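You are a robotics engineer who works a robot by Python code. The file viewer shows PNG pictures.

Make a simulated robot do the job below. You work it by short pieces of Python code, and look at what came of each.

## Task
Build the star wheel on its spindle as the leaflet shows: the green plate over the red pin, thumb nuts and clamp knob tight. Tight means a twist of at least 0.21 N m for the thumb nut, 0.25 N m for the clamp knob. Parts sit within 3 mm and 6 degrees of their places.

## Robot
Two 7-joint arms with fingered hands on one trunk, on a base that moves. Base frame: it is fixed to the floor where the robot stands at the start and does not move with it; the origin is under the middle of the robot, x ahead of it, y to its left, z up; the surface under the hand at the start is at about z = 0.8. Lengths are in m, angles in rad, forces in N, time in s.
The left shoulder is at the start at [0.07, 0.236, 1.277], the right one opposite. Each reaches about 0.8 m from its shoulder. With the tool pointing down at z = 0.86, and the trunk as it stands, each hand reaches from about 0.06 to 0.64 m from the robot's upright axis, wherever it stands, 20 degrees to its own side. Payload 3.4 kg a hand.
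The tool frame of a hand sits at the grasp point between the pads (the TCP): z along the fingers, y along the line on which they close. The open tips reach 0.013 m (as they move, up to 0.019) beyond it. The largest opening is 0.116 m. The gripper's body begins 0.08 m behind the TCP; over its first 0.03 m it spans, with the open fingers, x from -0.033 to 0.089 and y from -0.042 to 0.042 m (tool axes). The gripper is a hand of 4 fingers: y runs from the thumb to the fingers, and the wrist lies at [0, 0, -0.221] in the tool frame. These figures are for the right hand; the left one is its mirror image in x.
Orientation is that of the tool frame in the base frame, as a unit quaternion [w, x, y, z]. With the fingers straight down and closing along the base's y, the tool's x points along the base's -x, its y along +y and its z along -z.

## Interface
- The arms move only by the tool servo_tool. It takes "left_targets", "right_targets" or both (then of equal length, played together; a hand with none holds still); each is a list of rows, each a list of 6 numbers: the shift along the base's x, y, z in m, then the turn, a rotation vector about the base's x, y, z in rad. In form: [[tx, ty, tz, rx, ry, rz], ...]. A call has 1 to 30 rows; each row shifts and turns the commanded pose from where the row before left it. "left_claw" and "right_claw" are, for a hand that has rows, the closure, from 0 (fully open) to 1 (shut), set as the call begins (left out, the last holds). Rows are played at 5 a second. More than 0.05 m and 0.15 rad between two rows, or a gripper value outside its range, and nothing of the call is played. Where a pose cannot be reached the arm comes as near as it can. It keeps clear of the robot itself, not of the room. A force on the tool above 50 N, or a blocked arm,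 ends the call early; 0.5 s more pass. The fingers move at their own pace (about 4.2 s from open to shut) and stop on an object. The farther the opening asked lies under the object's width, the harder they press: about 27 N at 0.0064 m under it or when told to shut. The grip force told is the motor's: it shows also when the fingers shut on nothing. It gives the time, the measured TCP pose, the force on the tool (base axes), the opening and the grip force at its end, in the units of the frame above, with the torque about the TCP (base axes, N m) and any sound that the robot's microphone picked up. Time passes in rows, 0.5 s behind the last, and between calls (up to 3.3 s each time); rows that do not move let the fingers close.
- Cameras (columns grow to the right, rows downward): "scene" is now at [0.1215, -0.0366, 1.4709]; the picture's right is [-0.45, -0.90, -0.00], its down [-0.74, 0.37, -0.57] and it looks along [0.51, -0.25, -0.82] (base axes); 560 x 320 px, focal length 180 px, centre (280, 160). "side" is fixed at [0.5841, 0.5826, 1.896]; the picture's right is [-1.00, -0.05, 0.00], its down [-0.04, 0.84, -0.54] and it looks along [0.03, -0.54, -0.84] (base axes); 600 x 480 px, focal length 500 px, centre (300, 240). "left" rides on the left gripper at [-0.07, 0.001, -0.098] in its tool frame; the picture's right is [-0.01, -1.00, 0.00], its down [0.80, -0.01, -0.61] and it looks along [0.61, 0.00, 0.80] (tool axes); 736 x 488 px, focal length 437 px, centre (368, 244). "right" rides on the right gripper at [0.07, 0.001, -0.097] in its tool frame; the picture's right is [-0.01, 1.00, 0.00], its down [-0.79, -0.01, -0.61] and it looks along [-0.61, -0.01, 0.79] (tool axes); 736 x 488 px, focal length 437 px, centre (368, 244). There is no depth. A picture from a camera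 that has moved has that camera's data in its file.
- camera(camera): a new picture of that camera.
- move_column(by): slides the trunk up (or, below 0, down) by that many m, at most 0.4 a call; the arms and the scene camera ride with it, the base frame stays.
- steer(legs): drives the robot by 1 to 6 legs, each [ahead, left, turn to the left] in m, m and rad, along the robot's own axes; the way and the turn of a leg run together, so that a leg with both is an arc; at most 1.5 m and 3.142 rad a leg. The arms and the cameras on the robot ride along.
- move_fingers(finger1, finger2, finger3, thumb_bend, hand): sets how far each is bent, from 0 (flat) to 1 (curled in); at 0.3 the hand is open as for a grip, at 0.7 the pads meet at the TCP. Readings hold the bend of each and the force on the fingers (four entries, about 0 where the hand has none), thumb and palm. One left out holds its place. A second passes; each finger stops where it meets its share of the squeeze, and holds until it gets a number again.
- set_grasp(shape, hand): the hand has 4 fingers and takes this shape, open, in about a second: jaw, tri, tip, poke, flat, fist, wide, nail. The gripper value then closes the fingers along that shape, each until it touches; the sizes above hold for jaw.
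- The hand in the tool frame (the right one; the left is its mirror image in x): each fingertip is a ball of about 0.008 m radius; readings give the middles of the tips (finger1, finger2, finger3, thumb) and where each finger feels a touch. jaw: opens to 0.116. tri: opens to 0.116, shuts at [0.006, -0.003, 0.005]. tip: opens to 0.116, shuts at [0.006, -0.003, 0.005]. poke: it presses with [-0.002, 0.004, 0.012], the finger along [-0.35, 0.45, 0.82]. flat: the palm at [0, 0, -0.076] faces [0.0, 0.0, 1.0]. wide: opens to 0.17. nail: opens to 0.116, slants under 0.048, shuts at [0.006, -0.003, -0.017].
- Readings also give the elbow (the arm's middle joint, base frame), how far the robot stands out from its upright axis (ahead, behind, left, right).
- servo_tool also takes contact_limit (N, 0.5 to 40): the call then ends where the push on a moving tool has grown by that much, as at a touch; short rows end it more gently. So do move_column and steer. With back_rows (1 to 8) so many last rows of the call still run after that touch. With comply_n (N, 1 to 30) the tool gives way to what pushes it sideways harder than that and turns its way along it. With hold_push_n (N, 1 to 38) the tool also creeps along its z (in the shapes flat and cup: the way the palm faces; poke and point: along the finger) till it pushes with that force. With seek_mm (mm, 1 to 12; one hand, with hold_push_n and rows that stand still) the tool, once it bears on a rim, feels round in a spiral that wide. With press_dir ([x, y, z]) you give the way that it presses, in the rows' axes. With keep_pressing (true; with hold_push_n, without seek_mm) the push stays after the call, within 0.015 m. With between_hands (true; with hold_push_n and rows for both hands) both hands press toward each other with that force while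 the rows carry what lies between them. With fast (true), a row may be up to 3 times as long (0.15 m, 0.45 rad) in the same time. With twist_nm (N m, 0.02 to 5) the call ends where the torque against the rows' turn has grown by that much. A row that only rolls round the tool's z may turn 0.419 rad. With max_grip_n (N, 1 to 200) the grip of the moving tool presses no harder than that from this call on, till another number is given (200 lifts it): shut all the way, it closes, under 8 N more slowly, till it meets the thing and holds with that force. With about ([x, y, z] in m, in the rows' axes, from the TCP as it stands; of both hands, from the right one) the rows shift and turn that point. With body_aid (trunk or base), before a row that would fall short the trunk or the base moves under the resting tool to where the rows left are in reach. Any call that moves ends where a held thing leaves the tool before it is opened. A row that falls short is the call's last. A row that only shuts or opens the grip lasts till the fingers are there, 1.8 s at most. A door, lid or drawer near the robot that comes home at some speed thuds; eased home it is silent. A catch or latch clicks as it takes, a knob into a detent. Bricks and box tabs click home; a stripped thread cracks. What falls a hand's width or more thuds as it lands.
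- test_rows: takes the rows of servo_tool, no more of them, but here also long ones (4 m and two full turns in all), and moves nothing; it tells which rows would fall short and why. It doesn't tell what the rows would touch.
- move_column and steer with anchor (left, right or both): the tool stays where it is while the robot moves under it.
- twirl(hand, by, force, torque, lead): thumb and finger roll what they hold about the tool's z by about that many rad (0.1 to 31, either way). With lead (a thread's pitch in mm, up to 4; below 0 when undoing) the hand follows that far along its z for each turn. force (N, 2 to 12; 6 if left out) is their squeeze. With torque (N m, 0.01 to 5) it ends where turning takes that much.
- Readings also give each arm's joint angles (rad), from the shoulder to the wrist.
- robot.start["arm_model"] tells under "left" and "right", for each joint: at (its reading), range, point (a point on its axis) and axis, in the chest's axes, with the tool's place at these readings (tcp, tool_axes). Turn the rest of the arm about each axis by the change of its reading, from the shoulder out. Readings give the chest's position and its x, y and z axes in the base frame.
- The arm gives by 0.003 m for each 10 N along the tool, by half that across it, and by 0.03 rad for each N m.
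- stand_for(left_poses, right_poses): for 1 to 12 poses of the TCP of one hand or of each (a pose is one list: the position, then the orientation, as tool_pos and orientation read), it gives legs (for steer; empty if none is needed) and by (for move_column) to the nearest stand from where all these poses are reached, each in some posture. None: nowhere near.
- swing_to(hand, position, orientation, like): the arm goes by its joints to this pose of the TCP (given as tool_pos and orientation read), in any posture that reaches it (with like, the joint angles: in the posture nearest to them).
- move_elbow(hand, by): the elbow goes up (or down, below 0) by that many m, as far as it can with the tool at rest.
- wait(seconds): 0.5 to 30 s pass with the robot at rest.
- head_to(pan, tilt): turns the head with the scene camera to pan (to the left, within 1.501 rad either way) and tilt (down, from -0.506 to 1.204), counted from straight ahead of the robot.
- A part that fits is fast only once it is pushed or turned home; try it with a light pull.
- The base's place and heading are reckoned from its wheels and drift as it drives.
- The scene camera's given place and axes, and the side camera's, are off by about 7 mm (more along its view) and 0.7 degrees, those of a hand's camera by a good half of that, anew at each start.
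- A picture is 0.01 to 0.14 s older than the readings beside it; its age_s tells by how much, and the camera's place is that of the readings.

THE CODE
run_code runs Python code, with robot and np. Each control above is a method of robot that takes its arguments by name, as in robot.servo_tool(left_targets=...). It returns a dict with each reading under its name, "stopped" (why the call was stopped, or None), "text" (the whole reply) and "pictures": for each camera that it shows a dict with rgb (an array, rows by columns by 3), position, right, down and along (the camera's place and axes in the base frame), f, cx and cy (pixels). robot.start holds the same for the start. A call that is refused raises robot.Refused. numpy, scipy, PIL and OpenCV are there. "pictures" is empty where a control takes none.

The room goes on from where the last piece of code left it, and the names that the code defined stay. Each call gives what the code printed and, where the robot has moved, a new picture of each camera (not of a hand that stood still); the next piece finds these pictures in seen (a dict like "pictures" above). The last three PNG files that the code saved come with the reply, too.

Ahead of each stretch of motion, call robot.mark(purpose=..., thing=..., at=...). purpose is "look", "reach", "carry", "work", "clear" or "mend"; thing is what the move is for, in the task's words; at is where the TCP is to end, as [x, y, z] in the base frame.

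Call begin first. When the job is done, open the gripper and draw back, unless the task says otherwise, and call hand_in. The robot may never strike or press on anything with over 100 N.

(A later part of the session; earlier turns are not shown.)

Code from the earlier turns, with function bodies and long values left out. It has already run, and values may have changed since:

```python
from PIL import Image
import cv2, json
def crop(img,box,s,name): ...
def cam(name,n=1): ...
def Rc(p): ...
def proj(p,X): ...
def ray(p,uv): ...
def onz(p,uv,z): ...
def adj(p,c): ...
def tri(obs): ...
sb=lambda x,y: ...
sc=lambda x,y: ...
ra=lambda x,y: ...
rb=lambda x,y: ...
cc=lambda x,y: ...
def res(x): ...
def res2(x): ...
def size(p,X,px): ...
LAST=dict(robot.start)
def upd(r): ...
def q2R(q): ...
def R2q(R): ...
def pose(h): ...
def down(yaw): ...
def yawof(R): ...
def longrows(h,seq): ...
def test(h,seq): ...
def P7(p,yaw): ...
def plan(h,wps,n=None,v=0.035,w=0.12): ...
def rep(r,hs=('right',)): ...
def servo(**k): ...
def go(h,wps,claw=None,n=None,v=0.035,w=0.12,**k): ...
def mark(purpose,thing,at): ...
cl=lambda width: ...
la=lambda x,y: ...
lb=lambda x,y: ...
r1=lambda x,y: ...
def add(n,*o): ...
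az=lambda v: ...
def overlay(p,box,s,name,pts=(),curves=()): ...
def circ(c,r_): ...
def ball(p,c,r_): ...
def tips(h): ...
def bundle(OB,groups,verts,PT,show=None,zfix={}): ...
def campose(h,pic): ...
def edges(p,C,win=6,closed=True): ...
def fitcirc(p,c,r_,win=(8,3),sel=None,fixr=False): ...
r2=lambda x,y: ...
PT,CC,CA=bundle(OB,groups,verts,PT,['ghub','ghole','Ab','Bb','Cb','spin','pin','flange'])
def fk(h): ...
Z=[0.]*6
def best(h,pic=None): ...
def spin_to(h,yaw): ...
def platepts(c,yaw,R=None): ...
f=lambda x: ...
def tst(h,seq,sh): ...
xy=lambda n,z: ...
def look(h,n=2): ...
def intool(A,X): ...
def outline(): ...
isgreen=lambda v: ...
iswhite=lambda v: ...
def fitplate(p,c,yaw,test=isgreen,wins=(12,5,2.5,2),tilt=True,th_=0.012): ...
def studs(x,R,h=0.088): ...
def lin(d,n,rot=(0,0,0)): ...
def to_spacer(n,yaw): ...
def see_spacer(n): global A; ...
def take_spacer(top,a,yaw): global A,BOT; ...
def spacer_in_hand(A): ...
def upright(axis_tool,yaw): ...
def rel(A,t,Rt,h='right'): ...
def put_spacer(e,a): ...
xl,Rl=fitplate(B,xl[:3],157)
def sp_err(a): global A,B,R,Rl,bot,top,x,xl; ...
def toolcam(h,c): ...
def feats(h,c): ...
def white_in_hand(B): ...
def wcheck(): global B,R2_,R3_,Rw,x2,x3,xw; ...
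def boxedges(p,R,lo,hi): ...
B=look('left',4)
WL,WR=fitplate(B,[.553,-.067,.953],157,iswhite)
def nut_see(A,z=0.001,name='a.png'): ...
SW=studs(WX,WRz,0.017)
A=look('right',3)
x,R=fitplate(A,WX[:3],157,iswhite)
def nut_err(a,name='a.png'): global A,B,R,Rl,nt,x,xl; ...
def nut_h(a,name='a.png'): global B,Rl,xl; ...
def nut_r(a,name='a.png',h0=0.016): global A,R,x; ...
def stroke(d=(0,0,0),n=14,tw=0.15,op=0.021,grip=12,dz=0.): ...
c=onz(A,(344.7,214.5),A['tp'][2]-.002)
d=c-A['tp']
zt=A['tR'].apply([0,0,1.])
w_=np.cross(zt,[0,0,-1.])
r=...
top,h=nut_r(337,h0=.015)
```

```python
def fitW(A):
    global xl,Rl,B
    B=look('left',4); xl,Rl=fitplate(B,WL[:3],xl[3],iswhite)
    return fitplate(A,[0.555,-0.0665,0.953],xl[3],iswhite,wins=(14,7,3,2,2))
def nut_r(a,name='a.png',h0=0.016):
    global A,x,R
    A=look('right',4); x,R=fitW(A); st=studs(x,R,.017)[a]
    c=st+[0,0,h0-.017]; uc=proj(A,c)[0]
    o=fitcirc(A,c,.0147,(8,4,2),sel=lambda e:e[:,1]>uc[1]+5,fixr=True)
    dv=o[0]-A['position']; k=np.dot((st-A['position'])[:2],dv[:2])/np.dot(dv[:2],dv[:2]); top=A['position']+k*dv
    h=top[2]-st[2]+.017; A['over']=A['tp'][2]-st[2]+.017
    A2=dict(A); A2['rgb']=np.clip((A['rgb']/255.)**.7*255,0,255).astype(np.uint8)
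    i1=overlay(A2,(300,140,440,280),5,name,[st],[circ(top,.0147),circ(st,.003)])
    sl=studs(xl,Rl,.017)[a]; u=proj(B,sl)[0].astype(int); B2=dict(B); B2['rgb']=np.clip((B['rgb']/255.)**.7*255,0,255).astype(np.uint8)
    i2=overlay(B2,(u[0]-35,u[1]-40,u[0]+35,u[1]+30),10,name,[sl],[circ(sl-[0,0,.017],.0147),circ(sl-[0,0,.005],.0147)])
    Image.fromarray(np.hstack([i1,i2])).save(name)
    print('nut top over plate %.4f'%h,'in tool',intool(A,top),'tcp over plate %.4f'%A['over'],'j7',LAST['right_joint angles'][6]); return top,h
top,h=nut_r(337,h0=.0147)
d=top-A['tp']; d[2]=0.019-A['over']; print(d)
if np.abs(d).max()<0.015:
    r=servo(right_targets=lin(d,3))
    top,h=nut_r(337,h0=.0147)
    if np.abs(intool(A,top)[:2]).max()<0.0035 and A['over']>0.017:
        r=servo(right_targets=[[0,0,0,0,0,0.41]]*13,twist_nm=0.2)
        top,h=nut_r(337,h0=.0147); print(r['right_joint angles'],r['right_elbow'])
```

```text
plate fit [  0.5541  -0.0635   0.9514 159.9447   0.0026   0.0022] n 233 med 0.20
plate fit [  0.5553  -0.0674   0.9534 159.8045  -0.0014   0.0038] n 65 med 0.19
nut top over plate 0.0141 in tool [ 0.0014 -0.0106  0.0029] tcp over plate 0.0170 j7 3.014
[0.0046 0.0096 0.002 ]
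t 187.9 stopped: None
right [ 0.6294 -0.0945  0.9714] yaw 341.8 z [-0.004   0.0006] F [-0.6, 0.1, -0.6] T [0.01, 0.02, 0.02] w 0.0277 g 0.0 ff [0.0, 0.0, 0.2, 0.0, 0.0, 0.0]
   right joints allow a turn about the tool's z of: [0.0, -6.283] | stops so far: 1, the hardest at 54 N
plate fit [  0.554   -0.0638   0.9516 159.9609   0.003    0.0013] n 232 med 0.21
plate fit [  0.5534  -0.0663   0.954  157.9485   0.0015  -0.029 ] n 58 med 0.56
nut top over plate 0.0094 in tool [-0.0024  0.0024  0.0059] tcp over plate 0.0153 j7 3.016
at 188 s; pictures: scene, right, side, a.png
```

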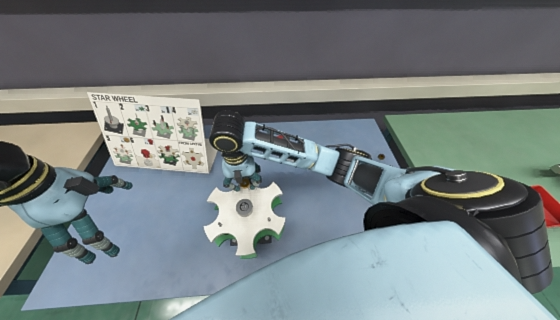

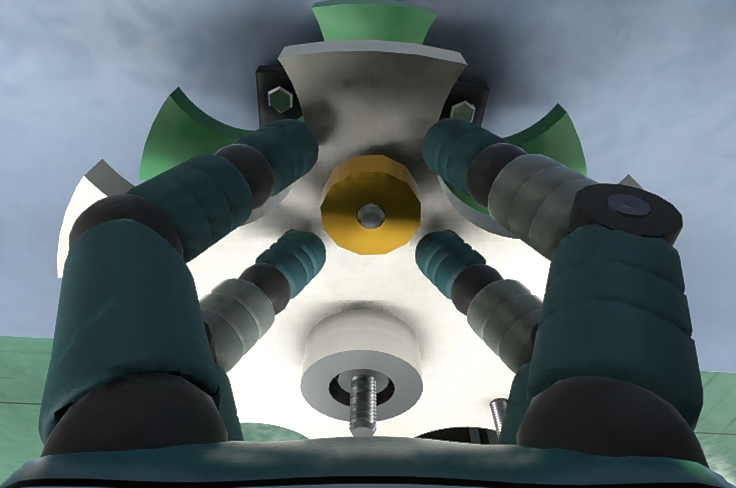

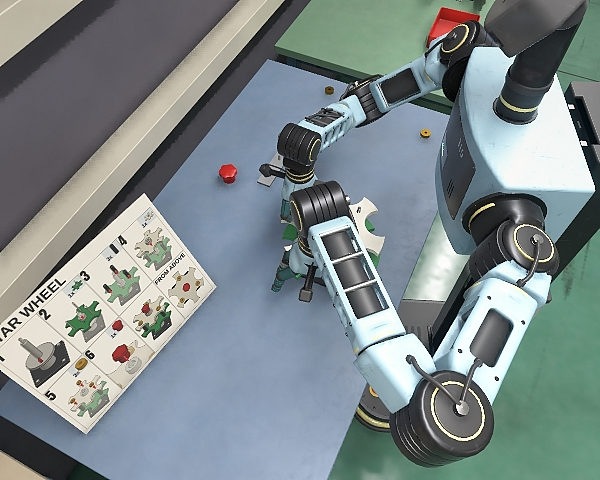

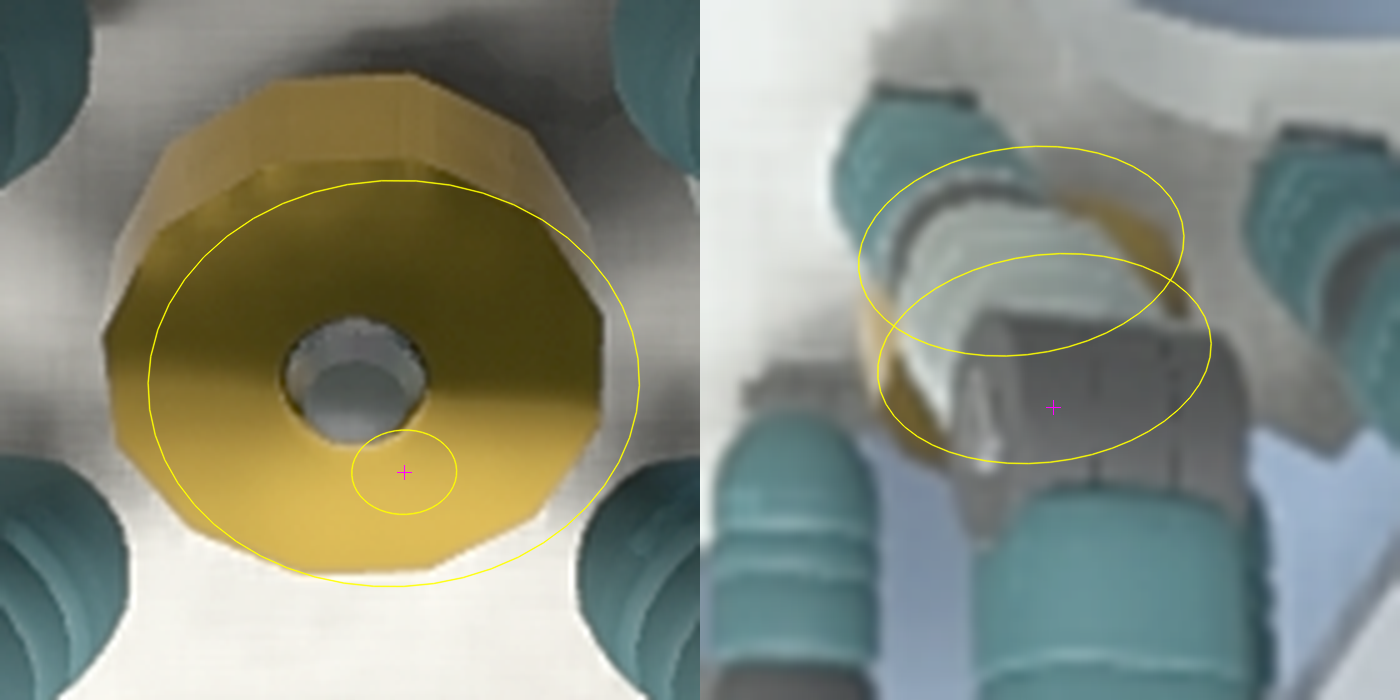

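```python
def nut_d(name='a.png'):
    global A
    A=look('right',4); c=A['tp']+A['tR'].apply([0.0005,0,.003]); r_=.0147
    im=A['rgb'].astype(float); m=((im[...,0]>1.5*im[...,2])&(im[...,1]>1.25*im[...,2])&(im[...,0]>im[...,1]*.98)&(im[...,0]>25)).astype(np.uint8)
    m[:135]=0;m[290:]=0;m[:,:290]=0;m[:,450:]=0; m=cv2.morphologyEx(m,cv2.MORPH_OPEN,np.ones((3,3),np.uint8))
    ys,xs=np.nonzero(m); c=onz(A,((xs.min()+xs.max()+1)/2,ys.max()+1-39.5),c[2])
    o=fitcirc(A,c,r_,(4,2)); top=A['position']+(o[0]-A['position'])*r_/o[1]
    A2=dict(A); A2['rgb']=np.clip((A['rgb']/255.)**.7*255,0,255).astype(np.uint8)
    overlay(A2,(300,140,440,280),6,name,[top+[0,0,k*.001] for k in (0,3,5)],[circ(top,r_)])
    print('nut top z %.4f'%top[2],'in tool',intool(A,top),'tcp z %.4f'%A['tp'][2],'j7',LAST['right_joint angles'][6]); return top
top=nut_d()
r=servo(right_targets=[[0,0,0,0,0,0.41]]*13,twist_nm=0.2)
top=nut_d(); top2,h=nut_r(337,'b.png',h0=.0145); print(r['right_joint angles'],r['right_elbow'])
```

```text
nut top z 0.9669 in tool [-0.0003  0.0001  0.0045] tcp z 0.9713 j7 3.016
t 191.1 stopped: None
right [ 0.6276 -0.0958  0.9714] yaw 286.8 z [-0.0088  0.0016] F [0.0, 0.5, 0.2] T [-0.04, 0.01, -0.01] w 0.0277 g 0.1 ff [0.0, 0.0, 0.0, 0.1, 0.1, 0.1]
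   right joints allow a turn about the tool's z of: [5.236, -0.873] | stops so far: 1, the hardest at 54 N
nut top z 0.9677 in tool [ 0.0015 -0.0001  0.0049] tcp z 0.9726 j7 -2.044
plate fit [  0.5541  -0.0637   0.9517 159.9754   0.0031   0.0005] n 225 med 0.21
plate fit [  0.5542  -0.0686   0.9532 159.8539   0.0038   0.0006] n 130 med 0.22
nut top over plate 0.0138 in tool [ 0.001  -0.      0.0057] tcp over plate 0.0195 j7 -2.044
[1.321, 0.525, -1.562, 1.916, 1.333, -1.536, -2.044] [0.5435, -0.3884, 1.21]
at 191 s; pictures: scene, right, side, a.png, b.png
```

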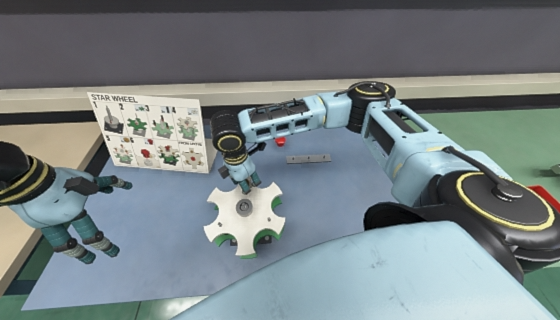

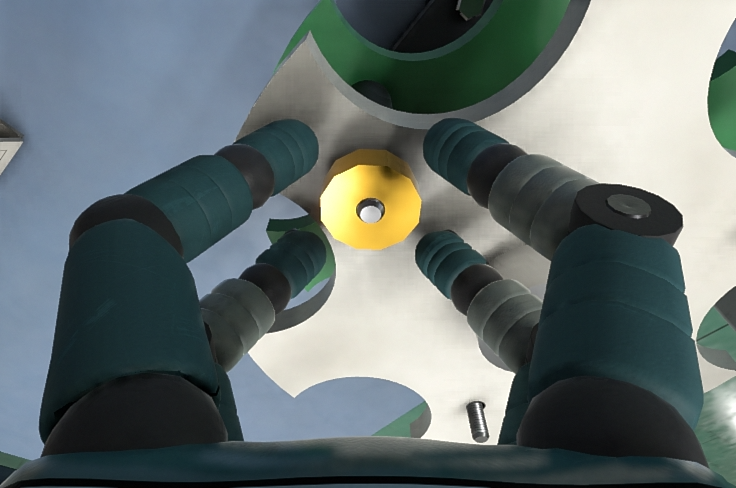

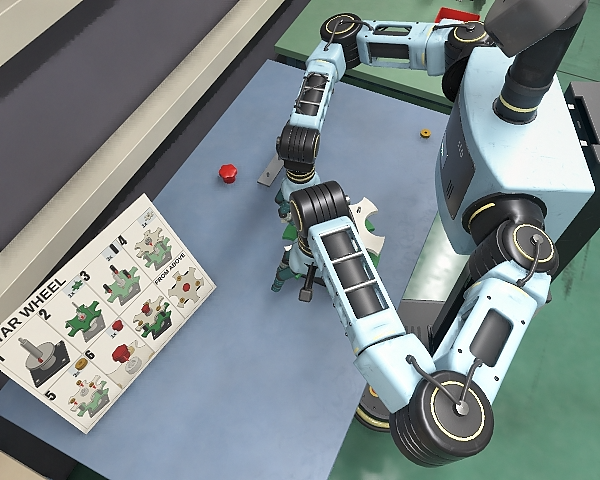

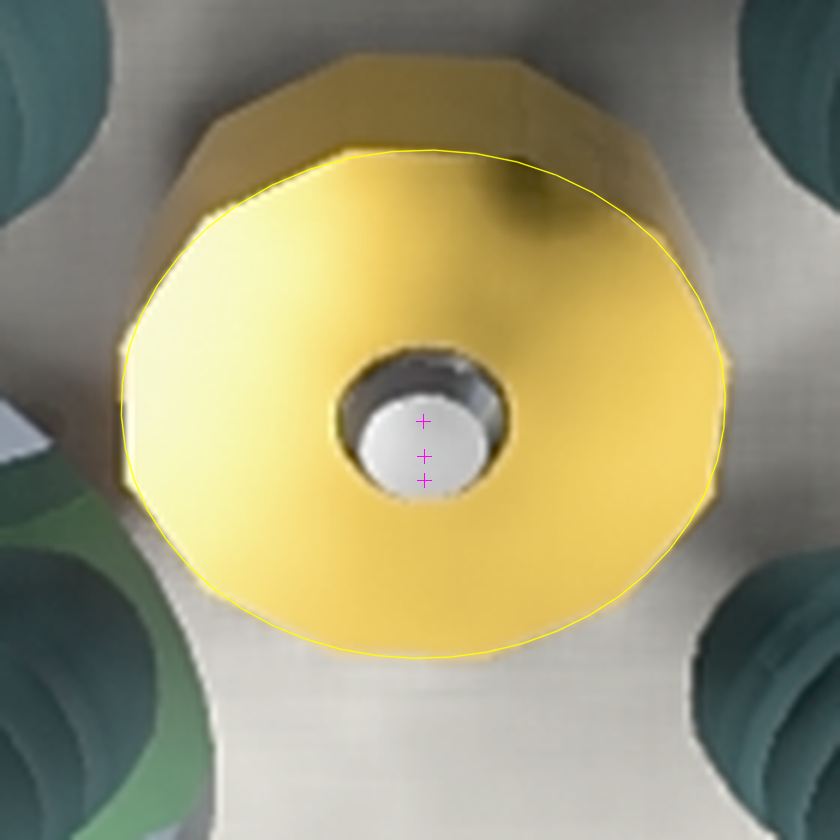

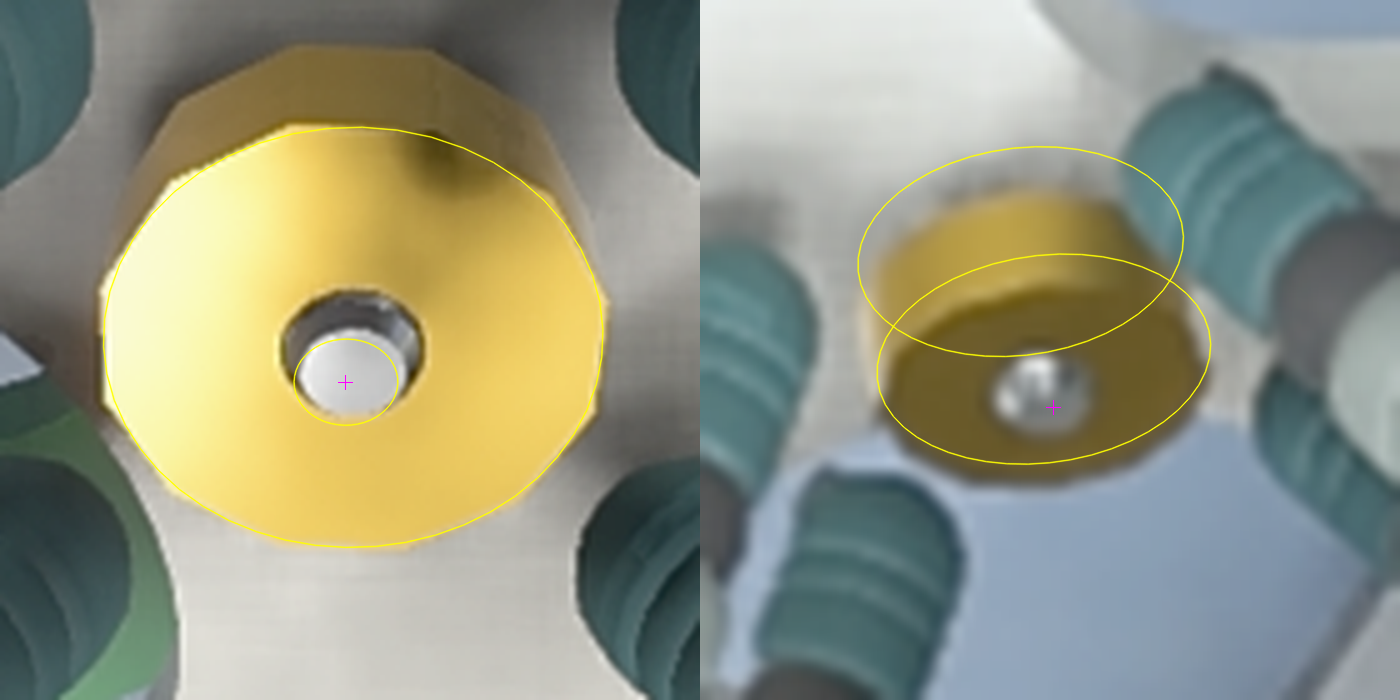

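```python
mark('work','thumb nut',[top[0],top[1],0.968])
def grip_nut(top,over_now,over=0.0152,grip=12):
    d=(top-A['tp'])*.8; d[2]=over-over_now
    zt=A['tR'].apply([0,0,1.]); w_=np.cross(zt,[0,0,-1.])*0.4
    r=servo(right_targets=[[*d,*w_]]+[Z]*4,right_claw=1.0,max_grip_n=grip)
    assert not r['stopped']; return r
def fwd(n=11,tw=0.15,a=0.41):
    j=LAST['right_joint angles'][6]; y0=yawof(pose('right')[1])
    r=servo(right_targets=[[0,0,0,0,0,-a]]*n,twist_nm=tw)
    r['turned']=np.radians((y0-yawof(pose('right')[1])+10)%360-10); print('turned',r['turned']); return r
def back(ang,up=0.004,op=0.026):
    k=int(np.ceil(ang/0.415))
    r=servo(right_targets=[Z,[0,0,up,0,0,0]]+[[0,0,0,0,0,ang/k]]*k,right_claw=cl(op),twist_nm=0.2)
    assert not r['stopped']; return r
r=grip_nut((top+top2)/2,A['over'])
r=fwd()
if not r['stopped']:
    back(4.51); top=nut_d(); top2,h=nut_r(337,'b.png',h0=.0135)
```

```text
t 192.6 stopped: None
right [ 0.6284 -0.0954  0.9679] yaw 286.8 z [0.0048 0.0064] F [1.1, 2.6, 1.2] T [0.03, 0.0, 0.03] w 0.0026 g 12.1 ff [0.0, 5.9, 6.7, 0.0, 5.3, 0.0]
   left_mean force: [-0.12, -0.3, -0.05] | right_mean force: [0.43, 0.13, 2.27] | right_touch: [-, [-0.0144, 0.0071, 0.0049], [-0.0136, -0.0083, 0.0065], [0.016, -0.0015, 0.0031]] | right joints allow a turn about the tool's z of: [5.236, -0.873] | stops so far: 1, the hardest at 54 N
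t 195.7 stopped: stopped in row 11 (right hand): the torque grew by the amount asked; the commanded pose is now the measured one
right [ 0.6277 -0.0968  0.9675] yaw 31.6 z [-0.0016  0.0058] F [-3.4, 0.3, 0.9] T [0.09, -0.05, 0.15] w 0.0007 g 12.6 ff [15.6, 11.8, 16.6, 0.0, 0.0, 0.0]
   right_touch: [[0.0162, 0.0019, 0.0035], [-0.0153, 0.0036, 0.0042], [-0.0148, -0.0032, 0.0014], -] | right joints allow a turn about the tool's z of: [0.873, -5.411] | stops so far: 1, the hardest at 54 N | stopped in row 11 (right hand): the torque grew by the amount asked; the commanded pose is now the measured one
turned 4.455099719093115
at 196 s; pictures: scene, right, side
```

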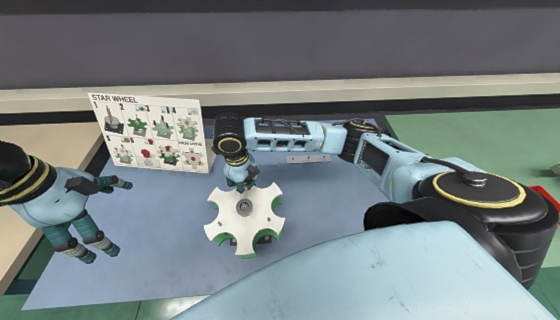

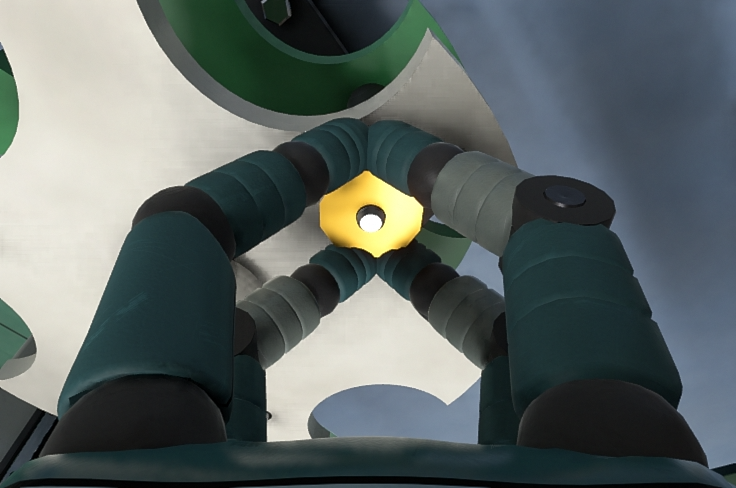

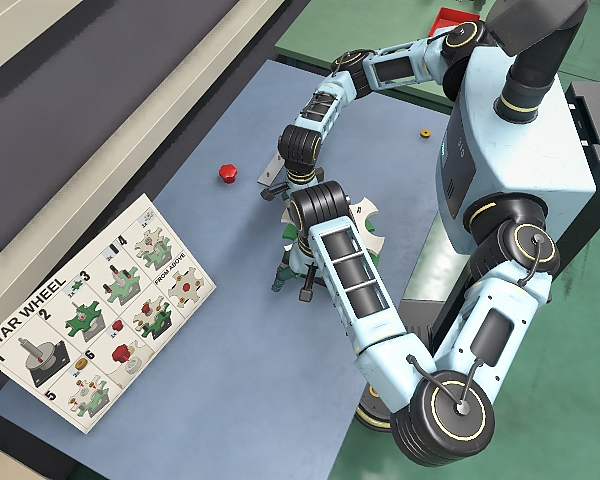

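```python
top2,h=nut_r(337,'a.png',h0=.0135)
r=servo(right_targets=[[0,0,0,0,0,-0.08]]*8,twist_nm=0.17)
top2,h=nut_r(337,'b.png',h0=.0135)
```

```text
plate fit [  0.5543  -0.0639   0.9515 159.1356   0.0034   0.0026] n 218 med 0.21
plate fit [  0.5527  -0.066    0.9536 158.9879  -0.0036   0.0066] n 100 med 0.19
nut top over plate 0.0142 in tool [0.0025 0.0003 0.001 ] tcp over plate 0.0152 j7 2.299
t 196.7 stopped: stopped in row 3 (right hand): the torque grew by the amount asked; the commanded pose is now the measured one
right [ 0.6258 -0.0965  0.966 ] yaw 25.2 z [-0.0002  0.0102] F [-1.9, -0.3, 0.2] T [0.06, -0.08, 0.19] w 0.0001 g 12.1 ff [17.9, 12.4, 16.1, 0.1, 0.0, 0.0]
   right_touch: [[0.0161, 0.0025, 0.0034], [-0.0161, 0.0056, 0.0055], [-0.0149, -0.0032, 0.0022], -] | right joints allow a turn about the tool's z of: [0.698, -5.411] | stops so far: 1, the hardest at 54 N | stopped in row 3 (right hand): the torque grew by the amount asked; the commanded pose is now the measured one
plate fit [  0.5543  -0.064    0.9514 158.4723   0.0029   0.0035] n 221 med 0.21
plate fit [  0.5536  -0.0649   0.9538 158.2829  -0.001    0.0066] n 93 med 0.20
nut top over plate 0.0140 in tool [0.0026 0.0007 0.0013] tcp over plate 0.0152 j7 2.403
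at 197 s; pictures: scene, right, side, a.png, b.png
```

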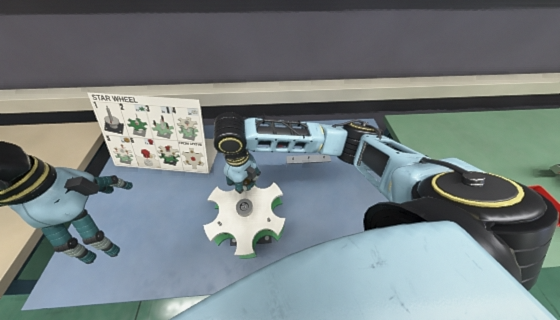

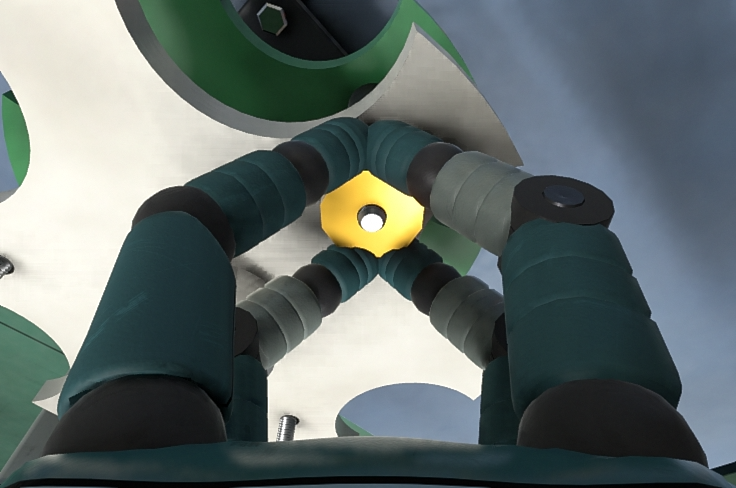

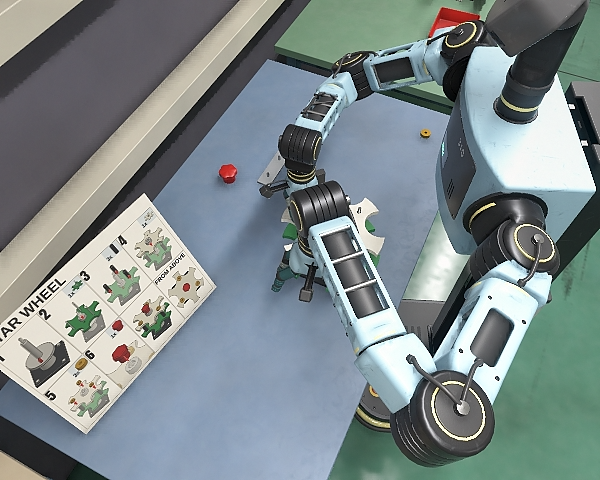

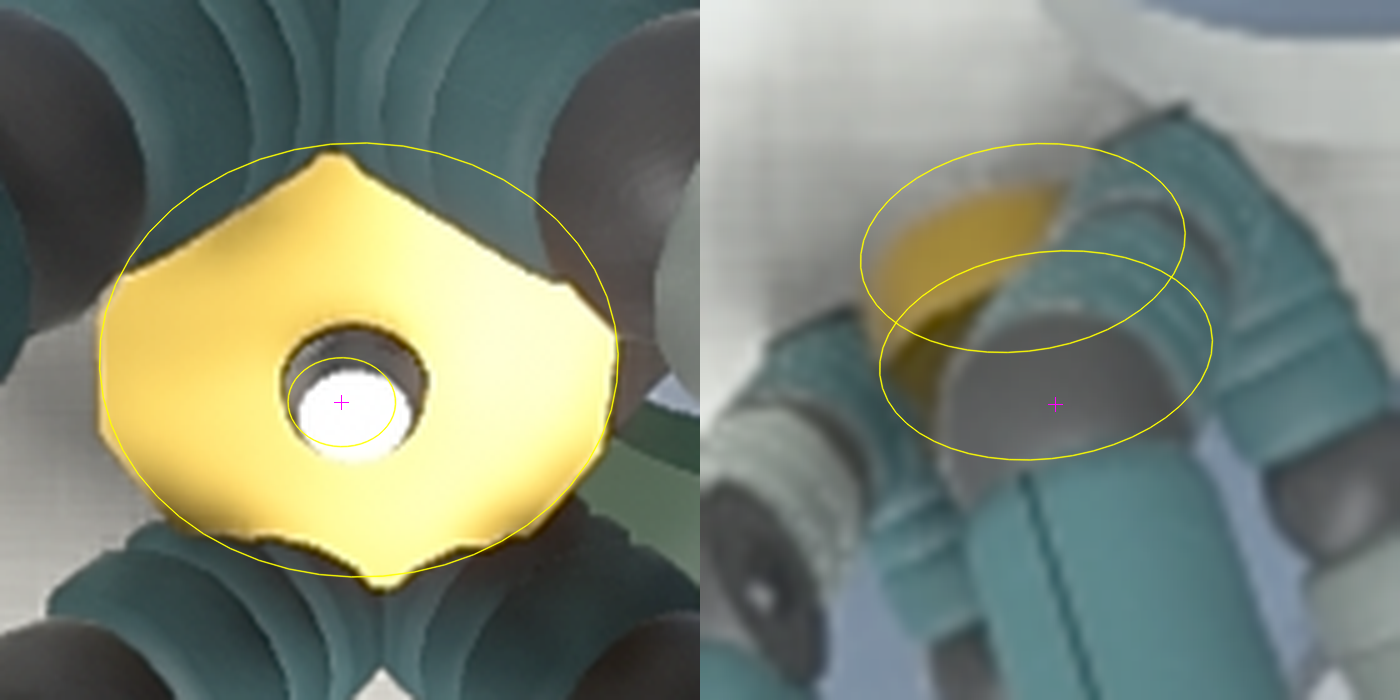

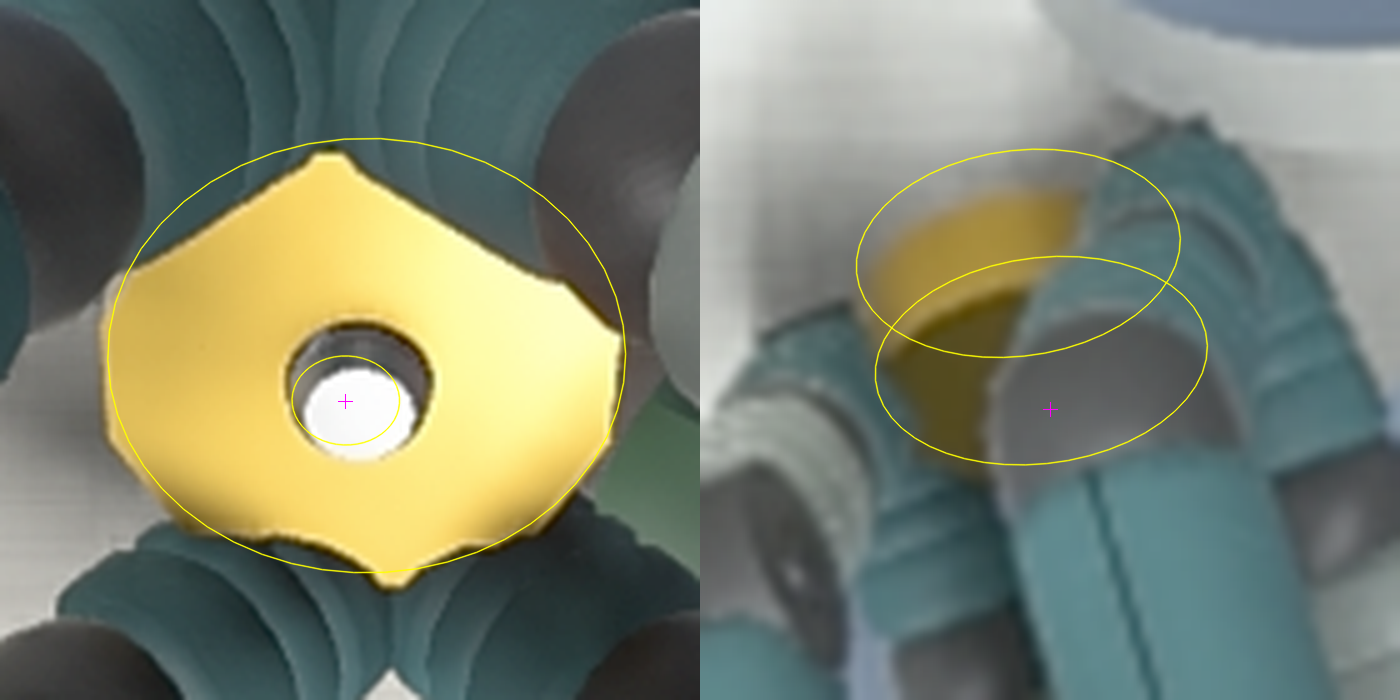

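```python
def ft(n=12):
    F=[];T=[]
    for i in range(n): q=robot.camera(camera='scene'); F.append(q['right_ft_force']); T.append(q['right_ft_torque'])
    print('mean F',np.mean(F,0),'T',np.mean(T,0),'sd',np.std(T,0)[2]); return np.mean(T,0)[2]
ft()
r=servo(right_targets=[[0,0,0,0,0,-0.05]]*2,twist_nm=0.3)
ft(); top2,h=nut_r(337,'b.png',h0=.0135)
```

```text
Traceback (most recent call last):
  File "code73", line 6, in <module>
    ft()
    ~~^^
  File "code73", line 4, in ft
    for i in range(n): q=robot.camera(camera='scene'); F.append(q['right_ft_force']); T.append(q['right_ft_torque'])
                                                                ~^^^^^^^^^^^^^^^^^^
KeyError: 'right_ft_force'
at 197 s; pictures: none, as the robot has not moved
```

```python
r=servo(right_targets=[[0,0,0,0,0,-0.05]]*2,twist_nm=0.3)
q=robot.test_rows(right_targets=[Z]); print([k for k in q])
top2,h=nut_r(337,'b.png',h0=.0135)
```

```text
t 197.7 stopped: None
right [ 0.6257 -0.0968  0.9661] yaw 20.1 z [-0.0017  0.0098] F [-3.5, -1.1, 0.9] T [-0.02, -0.02, 0.36] w 0.0001 g 11.8 ff [0.0, 15.5, 21.7, 0.0, 0.0, 0.0]
   right_touch: [-, [-0.0169, 0.0062, 0.0063], [-0.0155, -0.0033, 0.0018], -] | right joints allow a turn about the tool's z of: [0.524, -5.585] | stops so far: 1, the hardest at 54 N
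['stopped', 'text', 'every row is in reach', 'right fingertips at the last pose, as now bent (base frame)', 'pictures']
plate fit [  0.5543  -0.064    0.9514 158.2326   0.0038   0.0029] n 227 med 0.21
plate fit [  0.5537  -0.0643   0.9544 157.986   -0.0022   0.0071] n 92 med 0.20
nut top over plate 0.0135 in tool [0.0025 0.0009 0.0018] tcp over plate 0.0152 j7 2.485
at 198 s; pictures: scene, right, side, b.png
```

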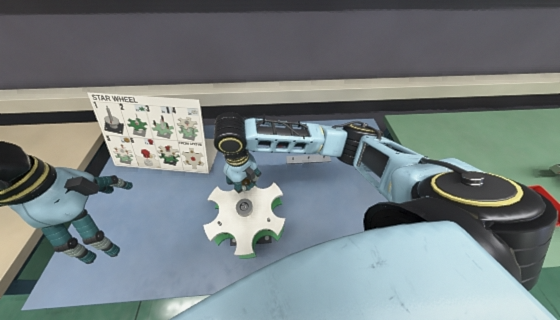

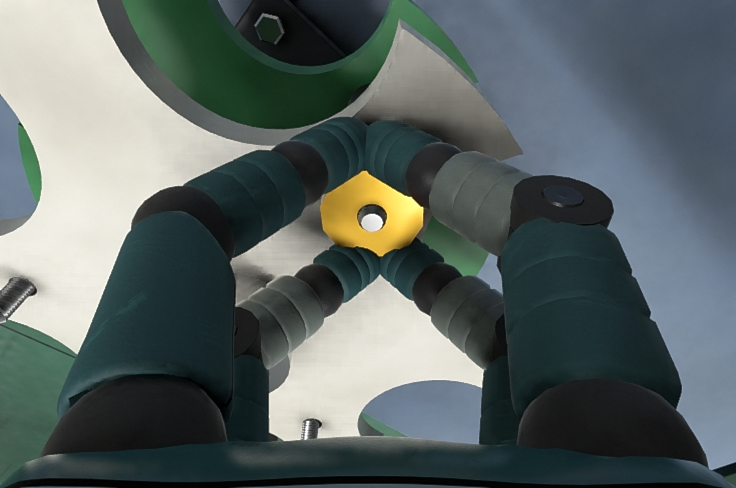

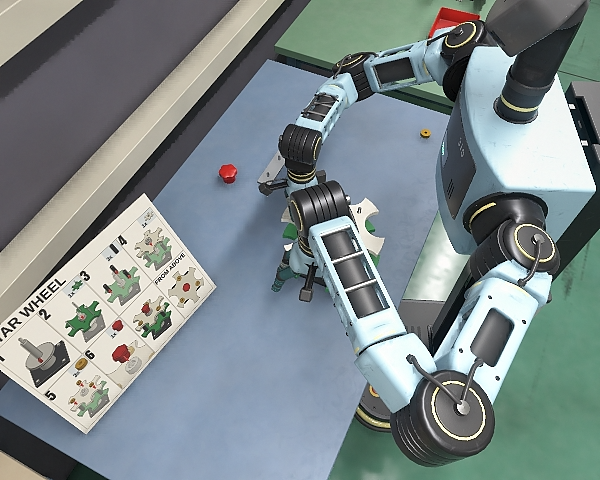

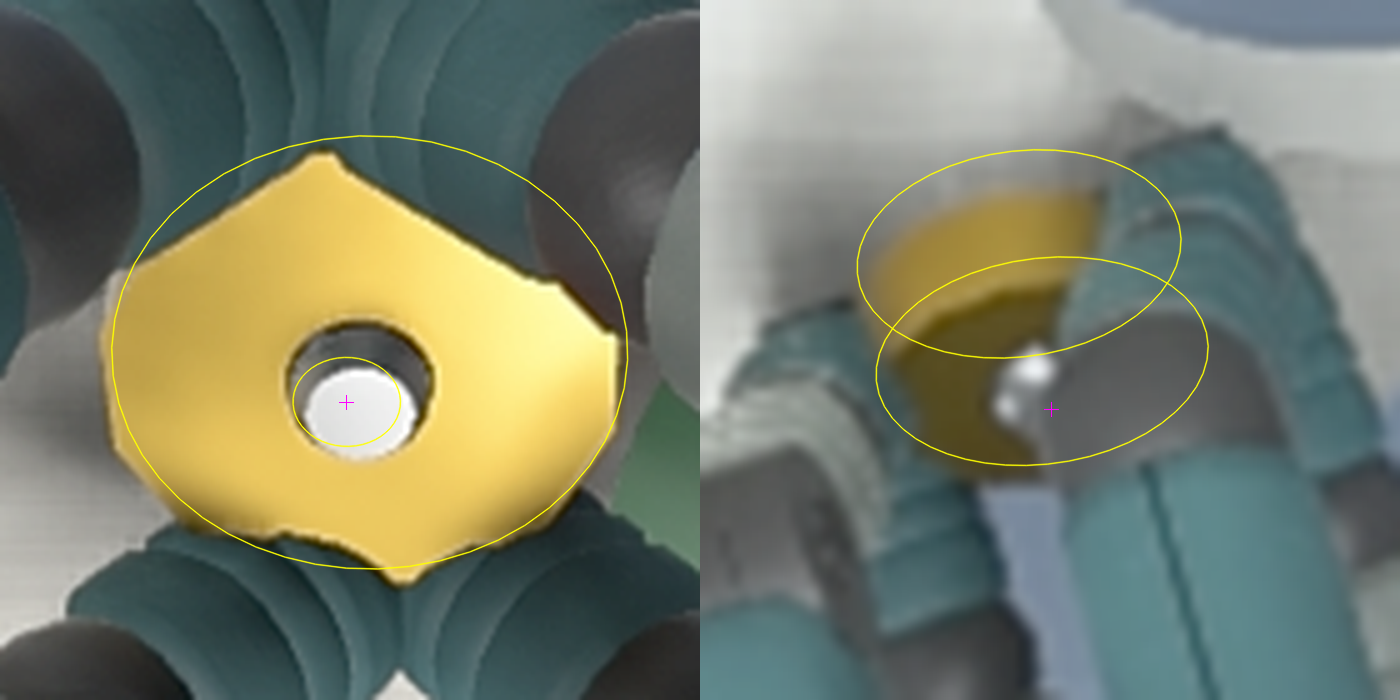

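```python
N1=np.array([PT['n1'][0]+.002,PT['n1'][1]+.001,0.813]); N3=np.array([PT['n3'][0]+.002,PT['n3'][1]+.001,0.813])
p,Rc_=pose('right')
mark('clear','thumb nut',[p[0],p[1],1.0])
servo(right_targets=[Z],right_claw=cl(0.03))
mark('reach','thumb nut',N1+[0,0,.002])
p,Rc_=pose('right')
rows=plan('right',[(p+[0,0,.035],Rc_),([0.645,-0.26,1.0],75),([0.61,-0.52,0.93],135),(N1+[0,0,.05],170),(N1+[0,0,.027],170)],v=0.036,w=0.115)
print(len(rows),np.abs(rows).max(0))
tt=robot.test_rows(right_targets=rows[:29]+[list(np.sum(rows[29:]+[[0,0,-.03,0,0,0]],0))])['text']; print(tt)
if tt.startswith('every'):
    r=servo(right_targets=rows)
    A=look('right',4); o=fitcirc(A,N1,.0147,(16,8,3)); n_=A['position']+(o[0]-A['position'])*(.5+.5*.0147/o[1]); print(o,n_,intool(A,n_),r['right_joint angles'])
    overlay(A,(280,90,460,290),4,'a.png',[n_],[circ(n_,.0147)]);
```

```text
t 199.2 stopped: None
right [ 0.6271 -0.0969  0.9675] yaw 19.6 z [0.0026 0.0086] F [1.1, -0.2, 4.0] T [-0.06, -0.09, 0.02] w 0.0315 g 0.0 ff [3.7, 0.0, 0.1, 0.0, 0.1, 0.0]
   left_mean force: [0.34, 0.02, -0.06] | right_mean force: [-1.26, -0.72, 1.53] | right_touch: [[0.0173, 0.0264, 0.014], -, -, -] | right joints allow a turn about the tool's z of: [0.524, -5.585] | stops so far: 1, the hardest at 54 N
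30 [0.0099 0.0399 0.0208 0.001  0.0002 0.1055]
every row is in reach
right fingertips at the last pose, as now bent (base frame): [[0.55, -0.678, 0.804], [0.587, -0.686, 0.804], [0.579, -0.733, 0.804], [0.542, -0.725, 0.805]]
t 206.5 stopped: None
right [ 0.5635 -0.7067  0.8373] yaw 169.7 z [-0.0018  0.0022] F [0.0, 0.5, -0.2] T [-0.01, 0.01, 0.02] w 0.0306 g 0.1 ff [0.1, 0.0, 0.1, 0.1, 0.0, 0.1]
   right joints allow a turn about the tool's z of: [4.887, -1.047] | stops so far: 1, the hardest at 54 N
(array([ 0.5644, -0.705 ,  0.813 ]), np.float64(0.014712295324034433), np.float64(0.12719516112915352)) [ 0.5644 -0.705   0.8131] [-0.0018  0.0013  0.0266] [0.665, 1.363, -1.258, 0.888, 1.829, -1.019, -1.972]
at 207 s; pictures: scene, right, side, a.png
```

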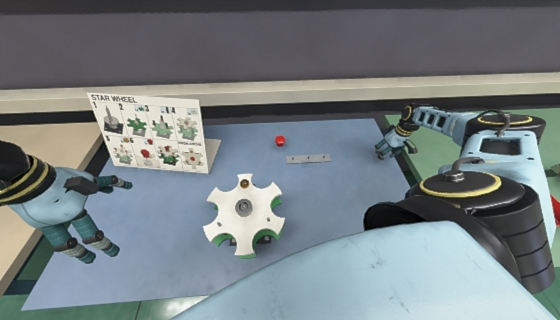

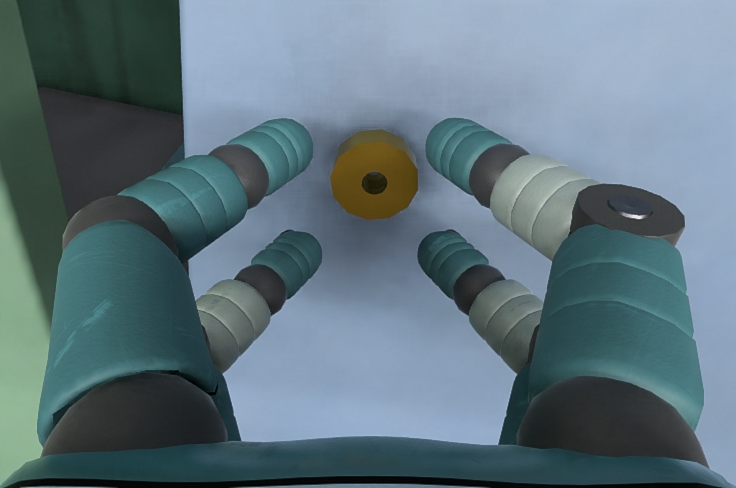

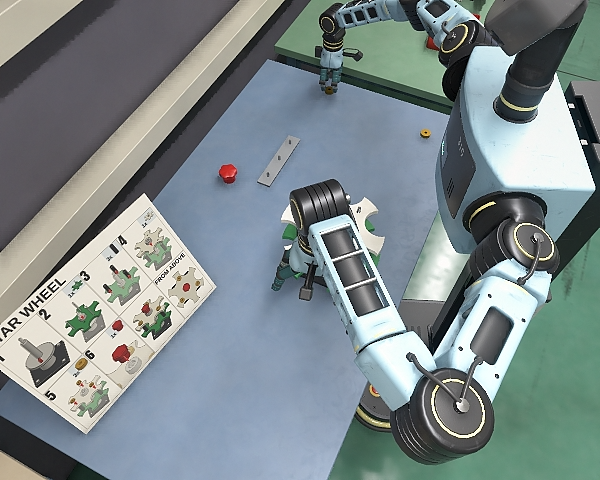

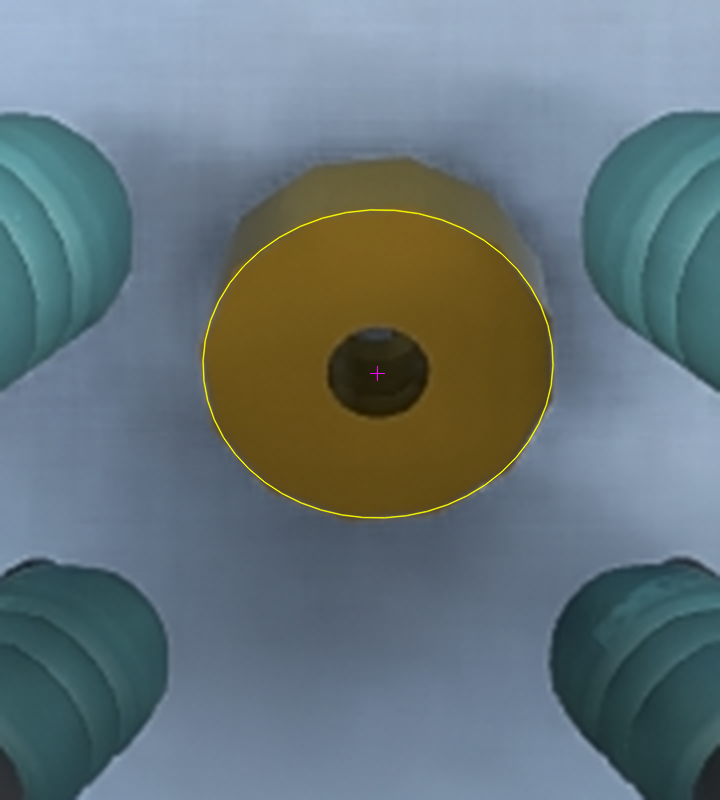

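```python
def take_nut(n_,a):
    global A
    d=n_-(A['tp']+A['tR'].apply([0.001,0,0.0015]))
    r=servo(right_targets=[[d[0],d[1],(d[2]+.003)*.5,0,0,0],[0,0,(d[2]+.003)*.5,0,0,0]]+[[0,0,-0.002,0,0,0]]*4,contact_limit=2.5)
    t=nut_d(); q=intool(A,t)-[0.001,0,0]
    assert np.abs(q[:2]).max()<0.0035 and q[2]<0.0035
    d=A['tR'].apply([q[0],q[1],0])*.7
    r=servo(right_targets=[[d[0],d[1],0,0,0,0]]+[Z]*4,right_claw=1.0,max_grip_n=10); print(r['right_fingertips'])
    assert sorted(r['right_finger forces'])[-3]>3
    mark('carry','thumb nut',SW[a]+[0,0,.004])
    r=servo(right_targets=[[0,0,.004,0,0,0],[0,0,.007,0,0,0]])
    A=look('right',3); nt=fitcirc(A,A['tp']+A['tR'].apply([0.001,0,.0015]),.0042,(10,5,2))[0]; print(intool(A,nt))
take_nut(n_,97)
```

```text
t 208.7 stopped: stopped in row 6 (right hand): the force on the tool changed by as much as was asked; the commanded pose now lies on the row's line, as far along as the tool got
right [ 0.5665 -0.7062  0.8135] yaw 169.9 z [-0.0018  0.0022] F [0.0, 0.3, 0.4] T [0.02, -0.02, 0.0] w 0.0308 g 0.2 ff [0.0, 0.7, 0.1, 0.0, 0.0, 0.1]
   right_touch: [-, [-0.0184, 0.0257, 0.0135], -, -] | right joints allow a turn about the tool's z of: [5.061, -0.873] | stops so far: 1, the hardest at 54 N | stopped in row 6 (right hand): the force on the tool changed by as much as was asked; the commanded pose now lies on the row's line, as far along as the tool got
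nut top z 0.8135 in tool [0.0009 0.0003 0.002 ] tcp z 0.8155 j7 -2.03
t 211.6 stopped: None
right [ 0.5681 -0.7053  0.8133] yaw 169.9 z [-0.0018  0.0022] F [0.4, -0.2, 0.0] T [-0.04, -0.01, 0.01] w 0.0028 g 9.5 ff [12.3, 7.4, 11.9, 0.1, 7.5, 0.0]
   left_mean force: [-0.12, 0.23, -0.07] | right_mean force: [0.07, 0.08, 0.02] | right_touch: [[0.0146, 0.0021, 0.0023], [-0.0147, 0.0035, 0.0034], [-0.0145, -0.0043, 0.0044], [0.0147, -0.0038, 0.0028]] | right joints allow a turn about the tool's z of: [5.061, -0.873] | stops so far: 1, the hardest at 54 N
[[0.0195, 0.0049, 0.0032], [-0.0187, 0.0059, 0.0029], [-0.0193, -0.0069, 0.0046], [0.0192, -0.0068, 0.0032]]
t 212.5 stopped: None
right [ 0.5681 -0.7032  0.8242] yaw 169.9 z [-0.002   0.0002] F [-1.1, 0.5, -1.1] T [0.01, 0.0, 0.02] w 0.0025 g 9.6 ff [14.3, 8.4, 13.5, 0.0, 0.0, 0.0]
   right_touch: [[0.0149, 0.0003, 0.0039], [-0.0151, 0.0022, 0.004], [-0.0147, -0.0043, 0.0042], -] | right joints allow a turn about the tool's z of: [4.887, -0.873] | stops so far: 1, the hardest at 54 N
[ 0.0015 -0.0015  0.0015]
at 212 s; pictures: scene, right, side, a.png
```

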